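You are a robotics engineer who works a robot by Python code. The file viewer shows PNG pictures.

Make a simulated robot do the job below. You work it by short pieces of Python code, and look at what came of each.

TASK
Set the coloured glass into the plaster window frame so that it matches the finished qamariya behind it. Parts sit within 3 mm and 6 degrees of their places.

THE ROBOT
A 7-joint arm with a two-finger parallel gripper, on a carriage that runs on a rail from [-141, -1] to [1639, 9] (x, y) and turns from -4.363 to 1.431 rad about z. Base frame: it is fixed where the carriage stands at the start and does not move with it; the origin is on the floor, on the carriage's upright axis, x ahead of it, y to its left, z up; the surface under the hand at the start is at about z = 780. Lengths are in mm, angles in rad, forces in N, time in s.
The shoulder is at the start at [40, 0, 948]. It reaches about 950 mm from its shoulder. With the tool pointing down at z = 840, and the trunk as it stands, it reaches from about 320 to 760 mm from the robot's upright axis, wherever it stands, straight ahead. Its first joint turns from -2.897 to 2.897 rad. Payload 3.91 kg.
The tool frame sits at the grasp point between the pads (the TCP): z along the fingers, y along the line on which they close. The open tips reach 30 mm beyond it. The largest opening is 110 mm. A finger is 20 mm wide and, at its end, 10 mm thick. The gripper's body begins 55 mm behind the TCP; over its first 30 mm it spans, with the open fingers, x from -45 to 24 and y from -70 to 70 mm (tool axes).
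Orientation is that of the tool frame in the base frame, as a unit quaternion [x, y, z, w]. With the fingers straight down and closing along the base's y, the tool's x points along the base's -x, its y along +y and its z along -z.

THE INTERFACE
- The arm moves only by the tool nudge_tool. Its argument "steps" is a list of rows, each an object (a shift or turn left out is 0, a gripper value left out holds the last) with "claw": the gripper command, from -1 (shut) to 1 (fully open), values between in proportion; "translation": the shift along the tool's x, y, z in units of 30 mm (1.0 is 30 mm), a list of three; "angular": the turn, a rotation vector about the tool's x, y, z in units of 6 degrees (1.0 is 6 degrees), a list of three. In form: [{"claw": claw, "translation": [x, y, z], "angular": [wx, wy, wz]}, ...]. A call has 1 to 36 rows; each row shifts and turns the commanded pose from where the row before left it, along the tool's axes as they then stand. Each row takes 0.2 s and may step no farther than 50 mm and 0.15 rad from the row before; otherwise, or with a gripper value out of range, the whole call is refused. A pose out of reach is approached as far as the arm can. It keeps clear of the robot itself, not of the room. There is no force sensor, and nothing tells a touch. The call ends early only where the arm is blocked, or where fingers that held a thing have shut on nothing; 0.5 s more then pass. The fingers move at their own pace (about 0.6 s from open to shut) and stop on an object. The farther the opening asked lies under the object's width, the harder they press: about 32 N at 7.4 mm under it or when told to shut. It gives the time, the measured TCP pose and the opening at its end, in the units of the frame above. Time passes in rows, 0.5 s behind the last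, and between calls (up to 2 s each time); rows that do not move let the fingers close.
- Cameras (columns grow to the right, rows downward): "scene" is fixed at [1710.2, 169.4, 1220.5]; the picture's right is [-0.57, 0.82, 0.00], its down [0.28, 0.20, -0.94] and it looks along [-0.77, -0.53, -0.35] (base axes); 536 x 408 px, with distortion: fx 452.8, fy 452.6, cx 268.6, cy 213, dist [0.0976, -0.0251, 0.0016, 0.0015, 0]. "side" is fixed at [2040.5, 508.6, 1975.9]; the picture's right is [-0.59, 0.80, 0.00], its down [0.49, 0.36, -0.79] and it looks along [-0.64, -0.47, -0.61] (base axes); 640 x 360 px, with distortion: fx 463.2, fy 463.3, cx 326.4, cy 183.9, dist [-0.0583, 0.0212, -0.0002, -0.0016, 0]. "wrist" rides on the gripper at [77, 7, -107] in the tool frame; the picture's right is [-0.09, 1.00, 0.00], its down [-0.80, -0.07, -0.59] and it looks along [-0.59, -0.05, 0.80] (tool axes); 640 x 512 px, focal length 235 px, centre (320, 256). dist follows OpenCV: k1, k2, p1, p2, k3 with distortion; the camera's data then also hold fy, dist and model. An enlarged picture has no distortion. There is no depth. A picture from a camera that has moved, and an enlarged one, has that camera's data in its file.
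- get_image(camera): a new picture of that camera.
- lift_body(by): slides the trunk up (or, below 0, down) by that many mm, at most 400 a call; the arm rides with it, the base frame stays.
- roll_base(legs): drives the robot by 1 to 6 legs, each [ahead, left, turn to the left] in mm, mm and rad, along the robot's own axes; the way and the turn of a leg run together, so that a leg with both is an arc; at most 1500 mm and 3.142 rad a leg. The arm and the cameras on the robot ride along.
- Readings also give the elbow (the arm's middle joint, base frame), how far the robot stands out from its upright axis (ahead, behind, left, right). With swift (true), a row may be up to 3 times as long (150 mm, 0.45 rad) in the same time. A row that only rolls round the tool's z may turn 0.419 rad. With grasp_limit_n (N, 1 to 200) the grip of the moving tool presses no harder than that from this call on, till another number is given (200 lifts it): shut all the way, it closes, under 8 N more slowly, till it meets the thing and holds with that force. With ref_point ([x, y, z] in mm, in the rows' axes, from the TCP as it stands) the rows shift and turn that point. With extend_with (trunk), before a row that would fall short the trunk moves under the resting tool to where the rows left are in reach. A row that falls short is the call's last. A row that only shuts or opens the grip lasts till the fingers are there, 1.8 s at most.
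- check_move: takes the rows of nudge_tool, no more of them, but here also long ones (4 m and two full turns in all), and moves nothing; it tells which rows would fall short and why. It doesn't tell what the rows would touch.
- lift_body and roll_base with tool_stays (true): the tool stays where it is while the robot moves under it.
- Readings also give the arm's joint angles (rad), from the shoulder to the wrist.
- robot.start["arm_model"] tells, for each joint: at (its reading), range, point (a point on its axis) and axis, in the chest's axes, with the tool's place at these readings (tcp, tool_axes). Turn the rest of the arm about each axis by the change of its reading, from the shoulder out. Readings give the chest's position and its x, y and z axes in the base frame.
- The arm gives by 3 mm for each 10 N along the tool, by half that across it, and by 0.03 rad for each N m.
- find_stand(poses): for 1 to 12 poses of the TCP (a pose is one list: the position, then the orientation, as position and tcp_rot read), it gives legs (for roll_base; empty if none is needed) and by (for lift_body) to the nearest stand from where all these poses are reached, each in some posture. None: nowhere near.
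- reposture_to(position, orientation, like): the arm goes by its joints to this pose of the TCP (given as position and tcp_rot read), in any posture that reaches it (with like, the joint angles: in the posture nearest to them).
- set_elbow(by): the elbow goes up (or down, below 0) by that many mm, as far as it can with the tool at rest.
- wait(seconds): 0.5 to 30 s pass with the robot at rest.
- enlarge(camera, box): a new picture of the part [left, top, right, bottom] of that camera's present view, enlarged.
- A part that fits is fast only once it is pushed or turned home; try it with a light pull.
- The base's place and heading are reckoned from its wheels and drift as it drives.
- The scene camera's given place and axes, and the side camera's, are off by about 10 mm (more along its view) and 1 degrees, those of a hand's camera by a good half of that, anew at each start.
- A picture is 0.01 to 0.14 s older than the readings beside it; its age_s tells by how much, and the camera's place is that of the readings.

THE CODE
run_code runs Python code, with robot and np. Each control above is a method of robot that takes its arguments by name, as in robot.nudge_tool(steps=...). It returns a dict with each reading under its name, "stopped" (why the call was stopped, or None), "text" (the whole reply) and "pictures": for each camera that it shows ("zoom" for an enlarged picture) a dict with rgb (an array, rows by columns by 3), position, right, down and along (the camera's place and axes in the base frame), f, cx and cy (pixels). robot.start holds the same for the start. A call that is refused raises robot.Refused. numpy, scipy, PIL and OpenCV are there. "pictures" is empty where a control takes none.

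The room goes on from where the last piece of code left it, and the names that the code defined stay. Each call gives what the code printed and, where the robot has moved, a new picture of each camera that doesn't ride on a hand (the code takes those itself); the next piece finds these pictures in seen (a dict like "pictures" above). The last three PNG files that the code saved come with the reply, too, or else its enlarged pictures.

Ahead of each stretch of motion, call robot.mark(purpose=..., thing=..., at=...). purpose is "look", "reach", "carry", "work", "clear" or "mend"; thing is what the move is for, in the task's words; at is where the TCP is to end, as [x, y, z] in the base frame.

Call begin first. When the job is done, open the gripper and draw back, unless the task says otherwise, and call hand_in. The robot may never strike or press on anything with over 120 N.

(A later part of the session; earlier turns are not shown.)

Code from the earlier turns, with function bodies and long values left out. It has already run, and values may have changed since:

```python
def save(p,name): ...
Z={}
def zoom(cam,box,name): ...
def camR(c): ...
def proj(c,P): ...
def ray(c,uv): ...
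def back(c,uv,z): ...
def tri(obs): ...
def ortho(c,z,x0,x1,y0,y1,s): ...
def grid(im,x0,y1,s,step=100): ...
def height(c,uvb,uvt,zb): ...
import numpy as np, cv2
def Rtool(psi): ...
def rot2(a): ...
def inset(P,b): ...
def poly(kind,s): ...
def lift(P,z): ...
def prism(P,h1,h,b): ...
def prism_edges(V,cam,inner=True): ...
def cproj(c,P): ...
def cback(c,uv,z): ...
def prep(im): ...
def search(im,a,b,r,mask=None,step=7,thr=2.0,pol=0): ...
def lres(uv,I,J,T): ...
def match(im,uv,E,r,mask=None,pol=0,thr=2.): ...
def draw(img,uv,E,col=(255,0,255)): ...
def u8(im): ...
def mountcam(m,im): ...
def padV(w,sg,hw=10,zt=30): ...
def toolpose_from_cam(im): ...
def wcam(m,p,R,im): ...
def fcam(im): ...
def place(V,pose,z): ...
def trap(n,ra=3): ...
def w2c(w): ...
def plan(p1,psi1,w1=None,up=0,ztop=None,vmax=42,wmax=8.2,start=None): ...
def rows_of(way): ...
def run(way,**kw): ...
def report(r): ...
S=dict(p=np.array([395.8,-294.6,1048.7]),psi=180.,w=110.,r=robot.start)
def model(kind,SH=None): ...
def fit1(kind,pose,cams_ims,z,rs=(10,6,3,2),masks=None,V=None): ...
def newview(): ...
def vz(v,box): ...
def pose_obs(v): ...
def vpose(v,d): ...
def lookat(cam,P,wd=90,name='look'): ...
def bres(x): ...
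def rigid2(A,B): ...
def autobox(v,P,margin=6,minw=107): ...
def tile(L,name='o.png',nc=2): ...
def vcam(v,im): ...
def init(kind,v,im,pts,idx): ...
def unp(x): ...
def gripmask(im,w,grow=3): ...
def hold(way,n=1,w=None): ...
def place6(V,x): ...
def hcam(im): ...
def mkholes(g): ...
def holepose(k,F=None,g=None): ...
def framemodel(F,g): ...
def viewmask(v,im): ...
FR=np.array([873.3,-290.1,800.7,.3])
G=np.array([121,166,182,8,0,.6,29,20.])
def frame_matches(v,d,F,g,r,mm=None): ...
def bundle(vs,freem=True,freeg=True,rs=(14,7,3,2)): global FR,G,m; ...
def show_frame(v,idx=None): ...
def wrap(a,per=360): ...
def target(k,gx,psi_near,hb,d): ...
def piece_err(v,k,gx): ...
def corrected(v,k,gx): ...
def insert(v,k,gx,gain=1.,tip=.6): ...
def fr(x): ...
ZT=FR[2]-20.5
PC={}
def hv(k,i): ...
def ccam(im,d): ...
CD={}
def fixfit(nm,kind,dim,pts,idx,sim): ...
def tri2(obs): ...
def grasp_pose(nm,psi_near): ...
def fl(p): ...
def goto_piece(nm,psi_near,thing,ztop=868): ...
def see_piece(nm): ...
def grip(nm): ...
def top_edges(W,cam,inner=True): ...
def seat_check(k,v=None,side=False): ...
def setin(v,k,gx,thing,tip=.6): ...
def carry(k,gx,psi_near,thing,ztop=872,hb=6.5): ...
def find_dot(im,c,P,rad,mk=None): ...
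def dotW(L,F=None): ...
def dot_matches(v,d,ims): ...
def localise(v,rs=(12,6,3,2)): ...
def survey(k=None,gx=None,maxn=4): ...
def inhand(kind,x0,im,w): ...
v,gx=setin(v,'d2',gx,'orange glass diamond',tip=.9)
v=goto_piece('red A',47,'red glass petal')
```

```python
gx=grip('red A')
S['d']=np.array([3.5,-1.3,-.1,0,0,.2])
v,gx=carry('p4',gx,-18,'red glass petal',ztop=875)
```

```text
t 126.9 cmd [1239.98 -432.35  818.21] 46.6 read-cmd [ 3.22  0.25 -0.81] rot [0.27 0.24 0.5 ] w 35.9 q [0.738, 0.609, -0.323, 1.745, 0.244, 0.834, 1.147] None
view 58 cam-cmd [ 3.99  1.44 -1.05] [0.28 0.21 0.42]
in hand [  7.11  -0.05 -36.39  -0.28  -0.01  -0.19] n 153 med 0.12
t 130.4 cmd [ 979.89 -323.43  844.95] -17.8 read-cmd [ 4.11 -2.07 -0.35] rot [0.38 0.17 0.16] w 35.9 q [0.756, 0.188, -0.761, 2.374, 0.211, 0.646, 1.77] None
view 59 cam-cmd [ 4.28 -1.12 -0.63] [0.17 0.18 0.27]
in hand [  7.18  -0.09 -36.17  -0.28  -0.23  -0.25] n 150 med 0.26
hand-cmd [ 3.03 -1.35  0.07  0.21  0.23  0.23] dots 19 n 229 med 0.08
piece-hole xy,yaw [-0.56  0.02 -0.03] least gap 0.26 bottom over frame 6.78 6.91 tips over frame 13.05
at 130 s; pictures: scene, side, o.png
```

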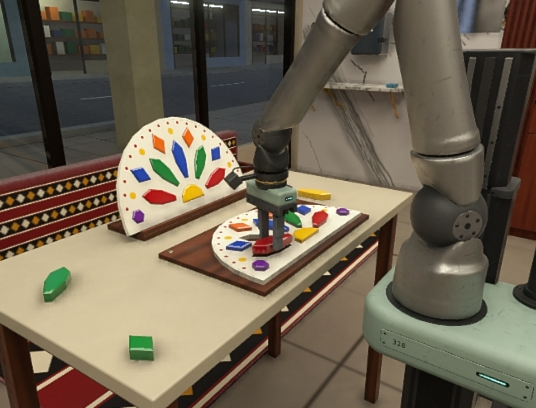

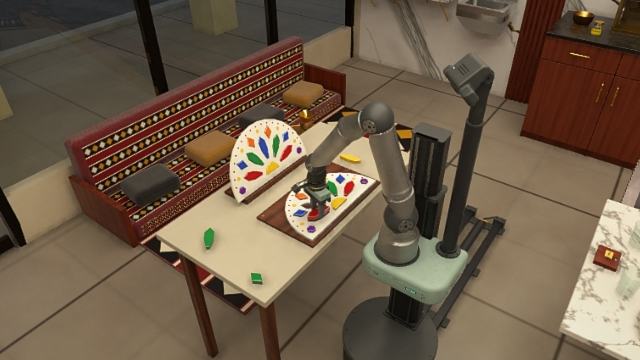

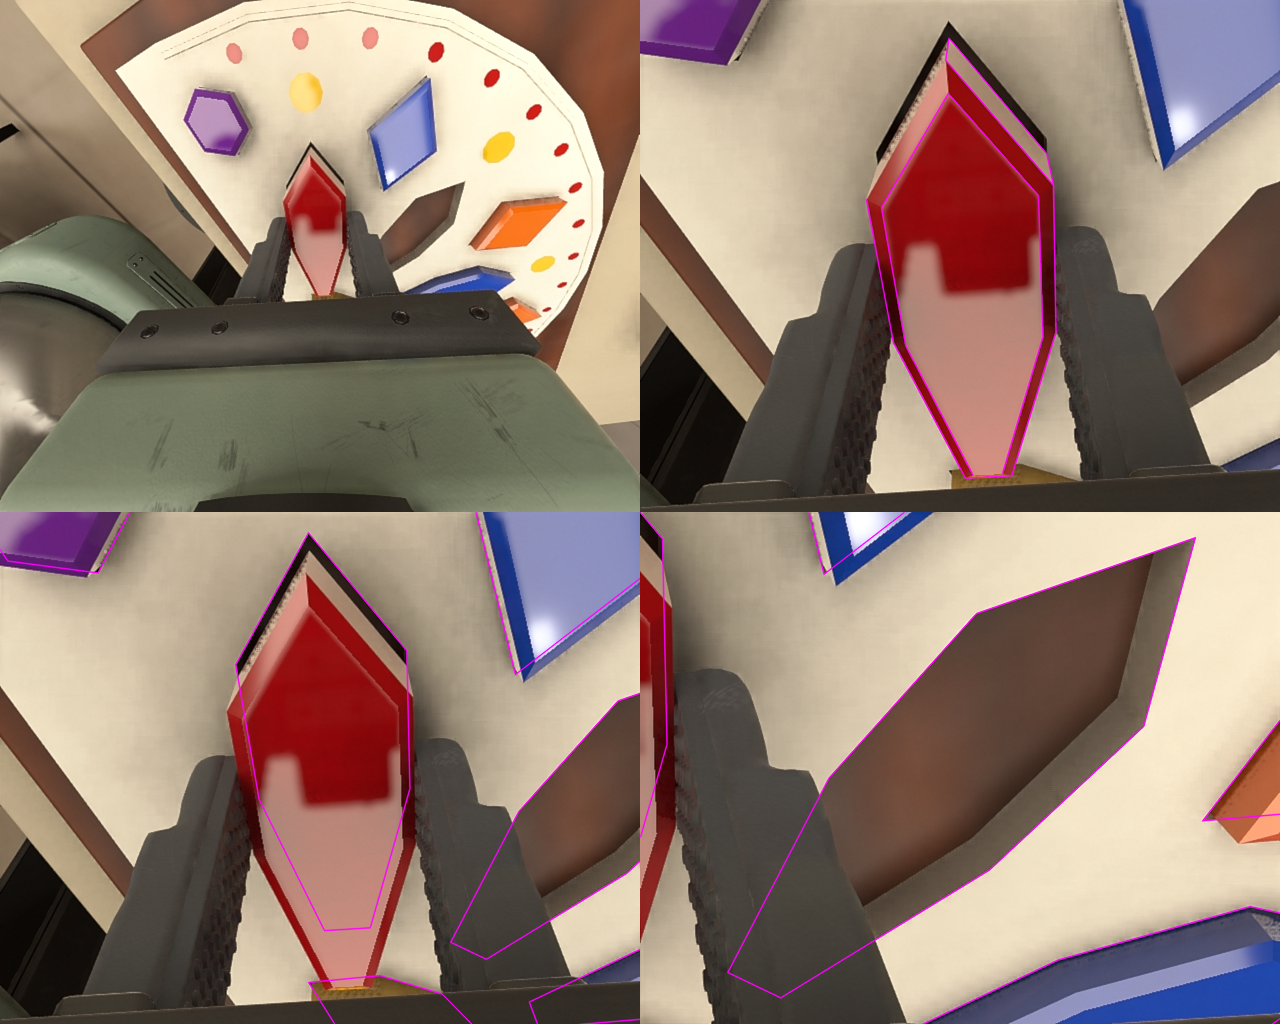

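```python
v,gx=setin(v,'p4',gx,'red glass petal',tip=.9)
```

```text
piece-hole xy,yaw [-0.56  0.02 -0.03] least gap 0.26 bottom over frame 6.78 6.91 tips over frame 13.05
t 131.7 cmd [ 980.2  -323.44  832.79] -17.7 read-cmd [ 3.5  -1.86  0.11] rot [0.38 0.17 0.13] w 35.9 q [0.78, 0.223, -0.742, 2.384, 0.258, 0.613, 1.726] None
view 60 cam-cmd [ 5.06 -0.27  0.33] [0.21 0.25 0.18]
in hand [  7.04   0.03 -36.35   0.08  -0.07  -0.21] n 129 med 0.28
hand-cmd [ 2.84 -1.36 -0.52  0.11  0.25  0.38] dots 18 n 195 med 0.14
piece-hole xy,yaw [-0.54  0.11  0.18] least gap 0.23 bottom over frame -6.22 -5.84 tips over frame 0.31
t 132.3 cmd [ 980.2  -323.44  832.79] -17.7 read-cmd [ 3.5  -1.86  0.11] rot [0.38 0.17 0.13] w 42.7 q [0.78, 0.223, -0.74, 2.384, 0.258, 0.613, 1.726] None
view 61 cam-cmd [ 5.06 -0.27  0.33] [0.21 0.26 0.18]
p4 off its seat (x,y,z,roll,pitch,yaw) [-0.02  0.23 -0.15 -0.07 -0.12 -0.14] [72, 157] 0.2
SEATED
at 132 s; pictures: scene, side, o.png
```

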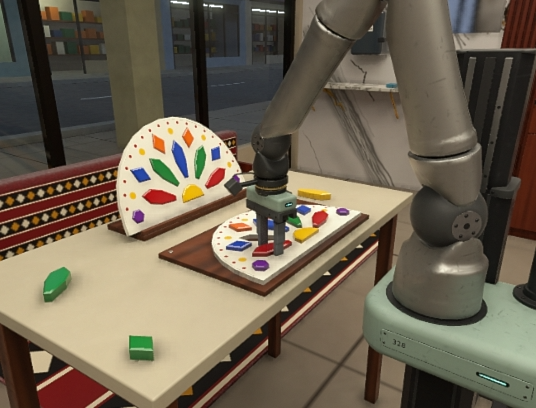

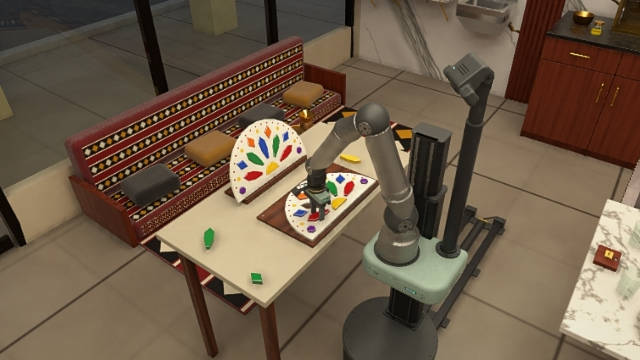

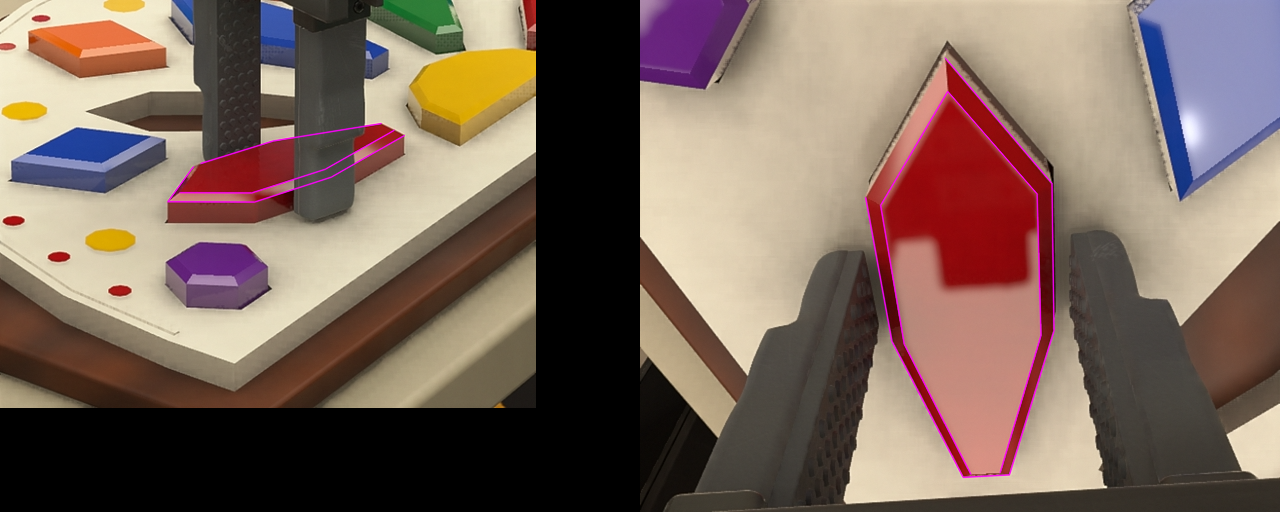

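```python
S['d']=np.array([4.5,-.4,-.4,0,0,.25])
v=goto_piece('green petal R',43,'green glass petal')
```

```text
t 136.1 cmd [1298.7  -586.81  843.4 ] 42.3 read-cmd [ 5.   -0.09 -1.7 ] rot [0.17 0.19 0.15] w 49.8 q [0.894, 1.0, -0.323, 0.918, 0.284, 1.262, 1.239] None
view 62 cam-cmd [ 5.63  2.3  -1.72] [0.17 0.02 0.22]
green petal R seen [1297.11 -591.85 -137.62  782.59] change [-1.3  -0.24 -0.18  1.13] n 158 med 0.12
at 136 s; pictures: scene, side, o.png
```

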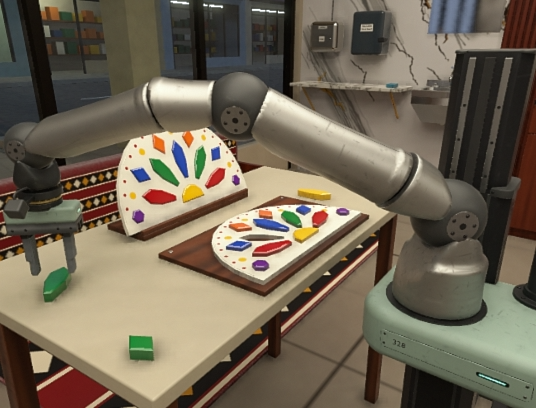

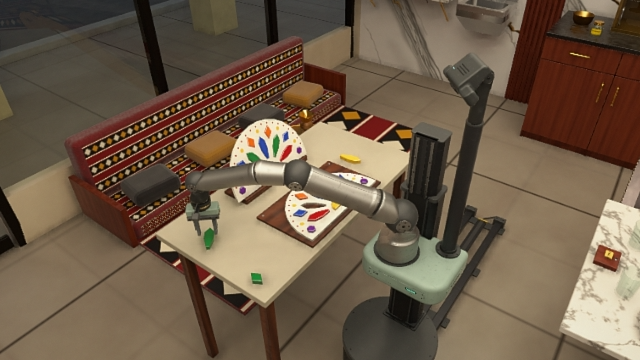

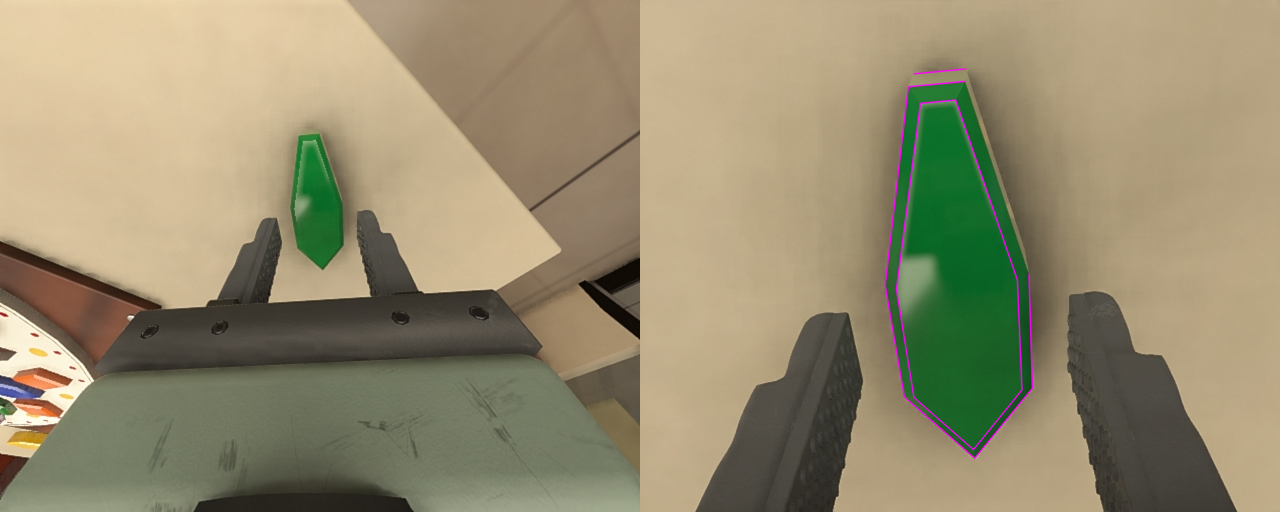

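```python
gx=grip('green petal R')
S['d']=np.array([3.8,-1.7,-.2,0,0,.2])
v,gx=carry('p3',gx,126,'green glass petal',ztop=876)
```

```text
t 137.9 cmd [1297.41 -587.07  819.08] 42.2 read-cmd [ 5.89  0.27 -0.48] rot [0.11 0.04 0.27] w 35.7 q [0.894, 1.021, -0.319, 0.946, 0.29, 1.215, 1.232] None
view 63 cam-cmd [5.09 1.87 0.01] [0.15 0.01 0.3 ]
in hand [  -5.81    0.02  -37.14   -0.14    0.03 -180.07] n 149 med 0.1
t 141.9 cmd [ 939.24 -381.22  845.8 ] 126.1 read-cmd [ 2.26 -1.78  0.3 ] rot [ 0.1  -0.05  0.4 ] w 35.7 q [1.414, 0.258, -0.201, 2.204, 0.084, 0.686, -0.735] None
view 64 cam-cmd [ 3.04 -0.68 -0.36] [ 0.15 -0.16  0.33]
in hand [  -5.75   -0.03  -37.09   -0.17   -0.16 -180.1 ] n 153 med 0.1
hand-cmd [ 2.15 -2.21 -0.37  0.06 -0.08  0.23] dots 15 n 114 med 0.07
piece-hole xy,yaw [-1.58 -0.4  -0.01] least gap -0.81 bottom over frame 6.25 6.58 tips over frame 13.47
at 142 s; pictures: scene, side, o.png
```

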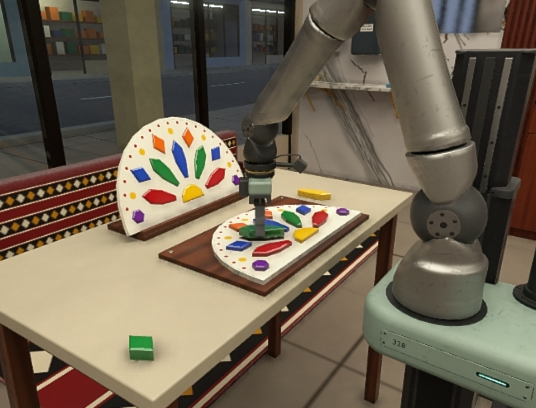

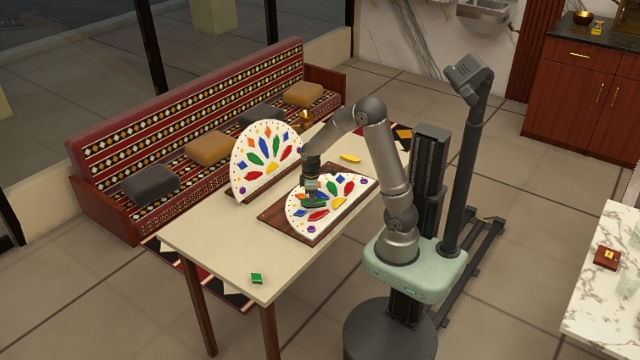

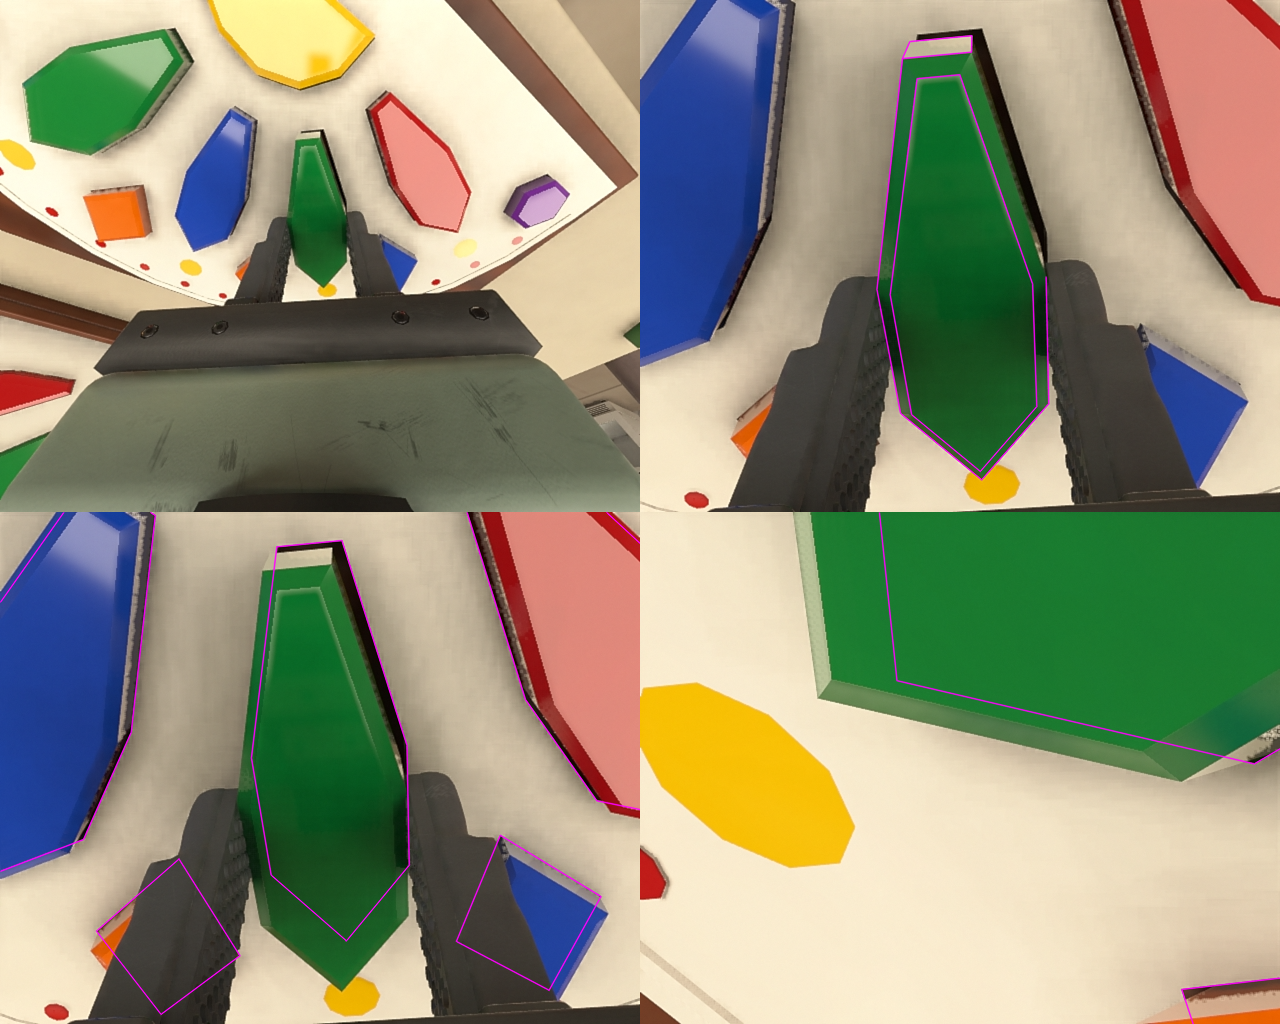

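```python
v,gx=setin(v,'p3',gx,'green glass petal',tip=.9)
```

```text
piece-hole xy,yaw [-1.58 -0.4  -0.01] least gap -0.81 bottom over frame 6.25 6.58 tips over frame 13.47
t 143.7 cmd [ 940.36 -381.    833.23] 126.1 read-cmd [ 3.04 -2.1   0.37] rot [ 0.05 -0.15  0.13] w 35.7 q [1.449, 0.283, -0.155, 2.215, 0.073, 0.651, -0.717] None
view 65 cam-cmd [ 4.75 -0.35 -0.43] [ 0.06 -0.1   0.2 ]
in hand [  -5.7     0.07  -36.98    0.19   -0.16 -180.06] n 140 med 0.11
hand-cmd [ 3.37 -2.33 -0.05  0.13 -0.07  0.14] dots 13 n 79 med 0.11
piece-hole xy,yaw [ 0.64 -0.28 -0.04] least gap 0.15 bottom over frame -5.92 -5.52 tips over frame 1.22
t 144.5 cmd [ 940.36 -381.    833.23] 126.1 read-cmd [ 3.04 -2.2   0.37] rot [ 0.05 -0.15  0.13] w 44.8 q [1.449, 0.283, -0.155, 2.215, 0.073, 0.651, -0.717] None
view 66 cam-cmd [ 4.74 -0.39 -0.41] [ 0.04 -0.09  0.21]
p3 off its seat (x,y,z,roll,pitch,yaw) [ 0.44 -0.01  0.03  0.06 -0.01 -0.14] [89, 164] 0.12
SEATED
at 145 s; pictures: scene, side, o.png
```

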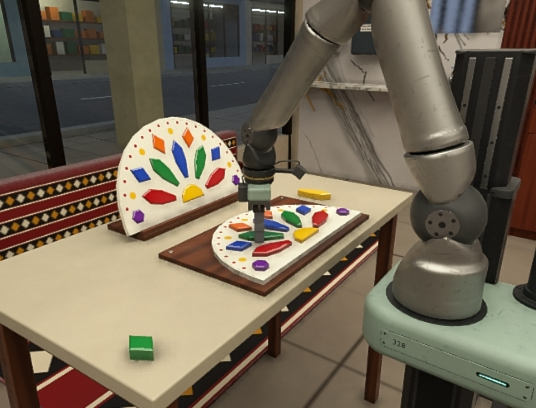

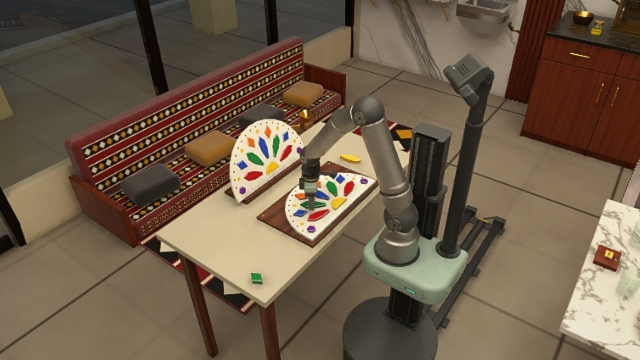

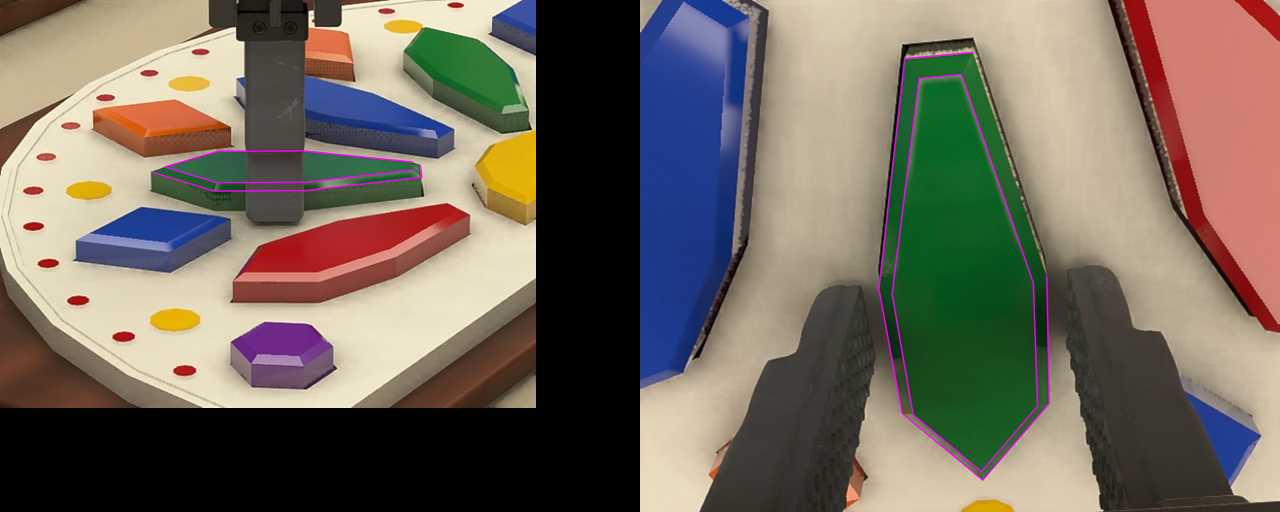

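```python
p=S['p']+[0,0,190]; w0_=S['w']; z0=S['p'][2]
way=[(q,a,110. if q[2]>z0+45 else w0_) for q,a,w in plan(p,S['psi'],vmax=36)]
print(robot.check_move(steps=rows_of(way))['text'])
robot.mark(purpose='clear',thing='plaster window frame',at=fl(p))
run(way)
v,_,_=survey()
for k in mkholes(G): e,L=seat_check(k,v,True)
save(vz(v,autobox(v,framemodel(FR,G)[0],30)),'fin_w.png')
zoom('scene',[100,105,380,300],'fin_s'); zoom('side',[190,110,410,300],'fin_d')
for nm,im in(('yellow petal',Z['fin_d']),('green dia',Z['fin_d'])):
    print(nm,'moved',fit1(*PC[nm],[(ccam(im,CD['side']),im)],ZT,rs=(4,2))[0]-PC[nm][1])
```

```text
every row is in reach
t 146.6 cmd [ 940.36 -381.   1023.23] 126.1 read-cmd [ 4.24 -2.8  -0.13] rot [-0.05 -0.1   0.24] w 109.8 q [1.391, 0.003, -0.194, 1.95, 0.002, 1.187, -0.649] None
view 67 cam-cmd [ 4.9  -0.52 -0.09] [-0.11 -0.03  0.27]
hand-cmd [ 4.48 -1.5  -0.06 -0.12 -0.02  0.23] dots 42 n 253 med 0.07
sun off its seat (x,y,z,roll,pitch,yaw) [ 0.06 -0.07 -0.04  0.02 -0.12  0.15] [53, 39, 180] 0.18
p0 off its seat (x,y,z,roll,pitch,yaw) [-0.56 -0.26 -0.05  0.18  0.01 -0.62] [44, 33, 68] 0.14
p1 off its seat (x,y,z,roll,pitch,yaw) [-0.29 -0.89  0.19  0.06  0.15 -0.04] [52, 42, 173] 0.15
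p2 off its seat (x,y,z,roll,pitch,yaw) [-0.42  0.01  0.04  0.07 -0.16 -0.11] [87, 51, 150] 0.12
p3 off its seat (x,y,z,roll,pitch,yaw) [ 0.52 -0.11  0.02  0.06 -0.12 -0.12] [103, 46, 154] 0.14
p4 off its seat (x,y,z,roll,pitch,yaw) [ 0.14  0.28 -0.12  0.08 -0.02 -0.27] [97, 52, 158] 0.12
d0 off its seat (x,y,z,roll,pitch,yaw) [-0.26  0.8   0.1  -0.03  0.14 -0.08] [30, 24, 112] 0.17
d1 off its seat (x,y,z,roll,pitch,yaw) [0.28 0.02 0.13 0.2  0.07 0.04] [36, 22, 112] 0.11
d2 off its seat (x,y,z,roll,pitch,yaw) [-0.2  -0.53  0.02  0.17 -0.05  0.2 ] [46, 27, 112] 0.11
d3 off its seat (x,y,z,roll,pitch,yaw) [ 0.15  0.39 -0.07  0.01 -0.06 -0.04] [51, 30, 112] 0.11
h0 off its seat (x,y,z,roll,pitch,yaw) [ 0.18 -0.07  0.24  0.38 -0.12 -1.38] [23, 16, 0] 0.09
h1 off its seat (x,y,z,roll,pitch,yaw) [-0.09 -0.82 -0.19 -0.01  0.11 -0.35] [37, 21, 116] 0.15
yellow petal moved [ 1.25  1.23 -0.21]
green dia moved [-0.27 -0.09  0.41]
at 147 s; pictures: scene, side, fin_w.png, fin_s.png, fin_d.png
```

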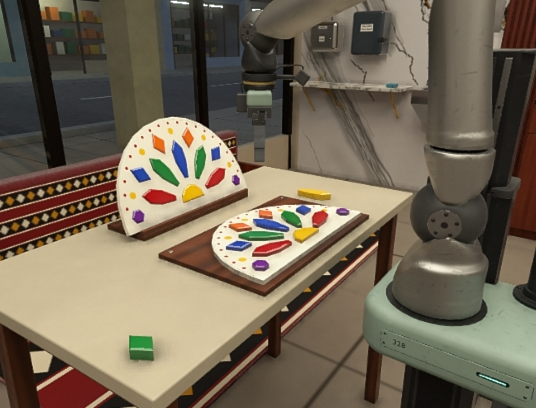

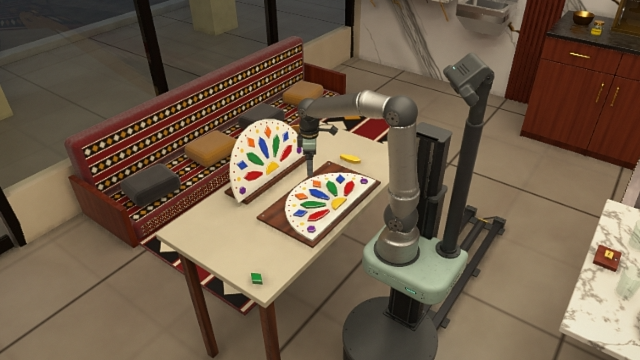

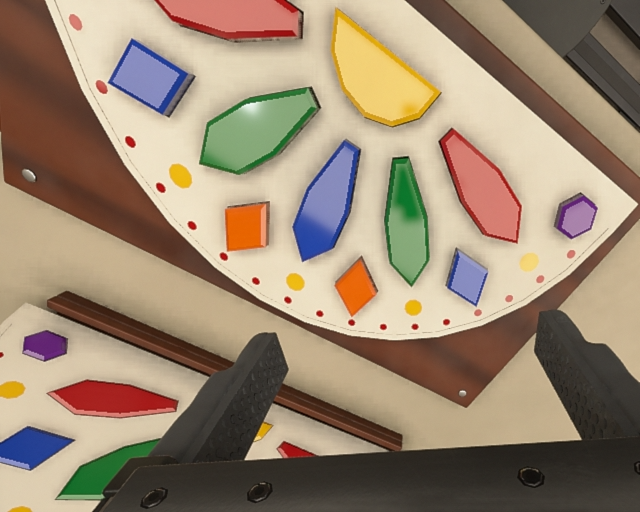

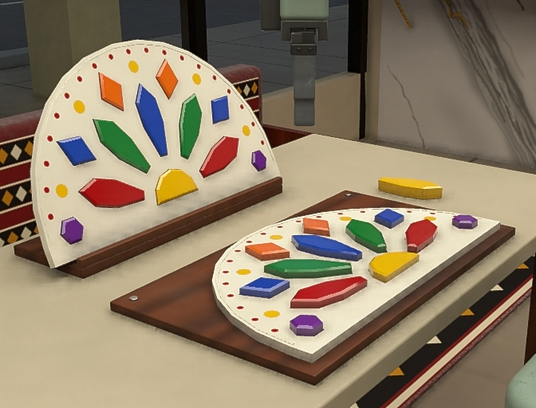

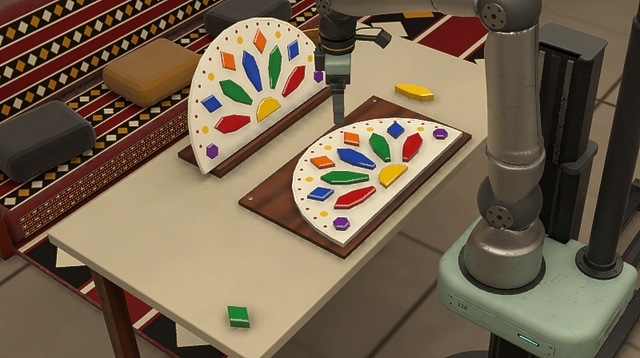

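```python
im=zoom('side',[270,125,405,200],'chk'); print(fit1(*PC['yellow petal'],[(ccam(im,CD['side']),im)],ZT,rs=(5,3,2))[0]-PC['yellow petal'][1])
```

```text
[-0.01  0.15  0.07]
at 147 s; pictures: chk.png
```

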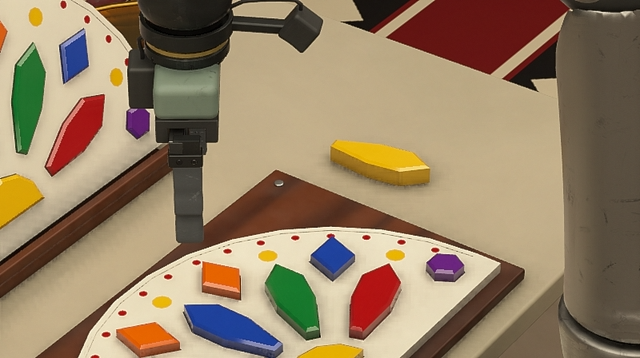

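Request:
hand_in()

```text
Handed in.
```

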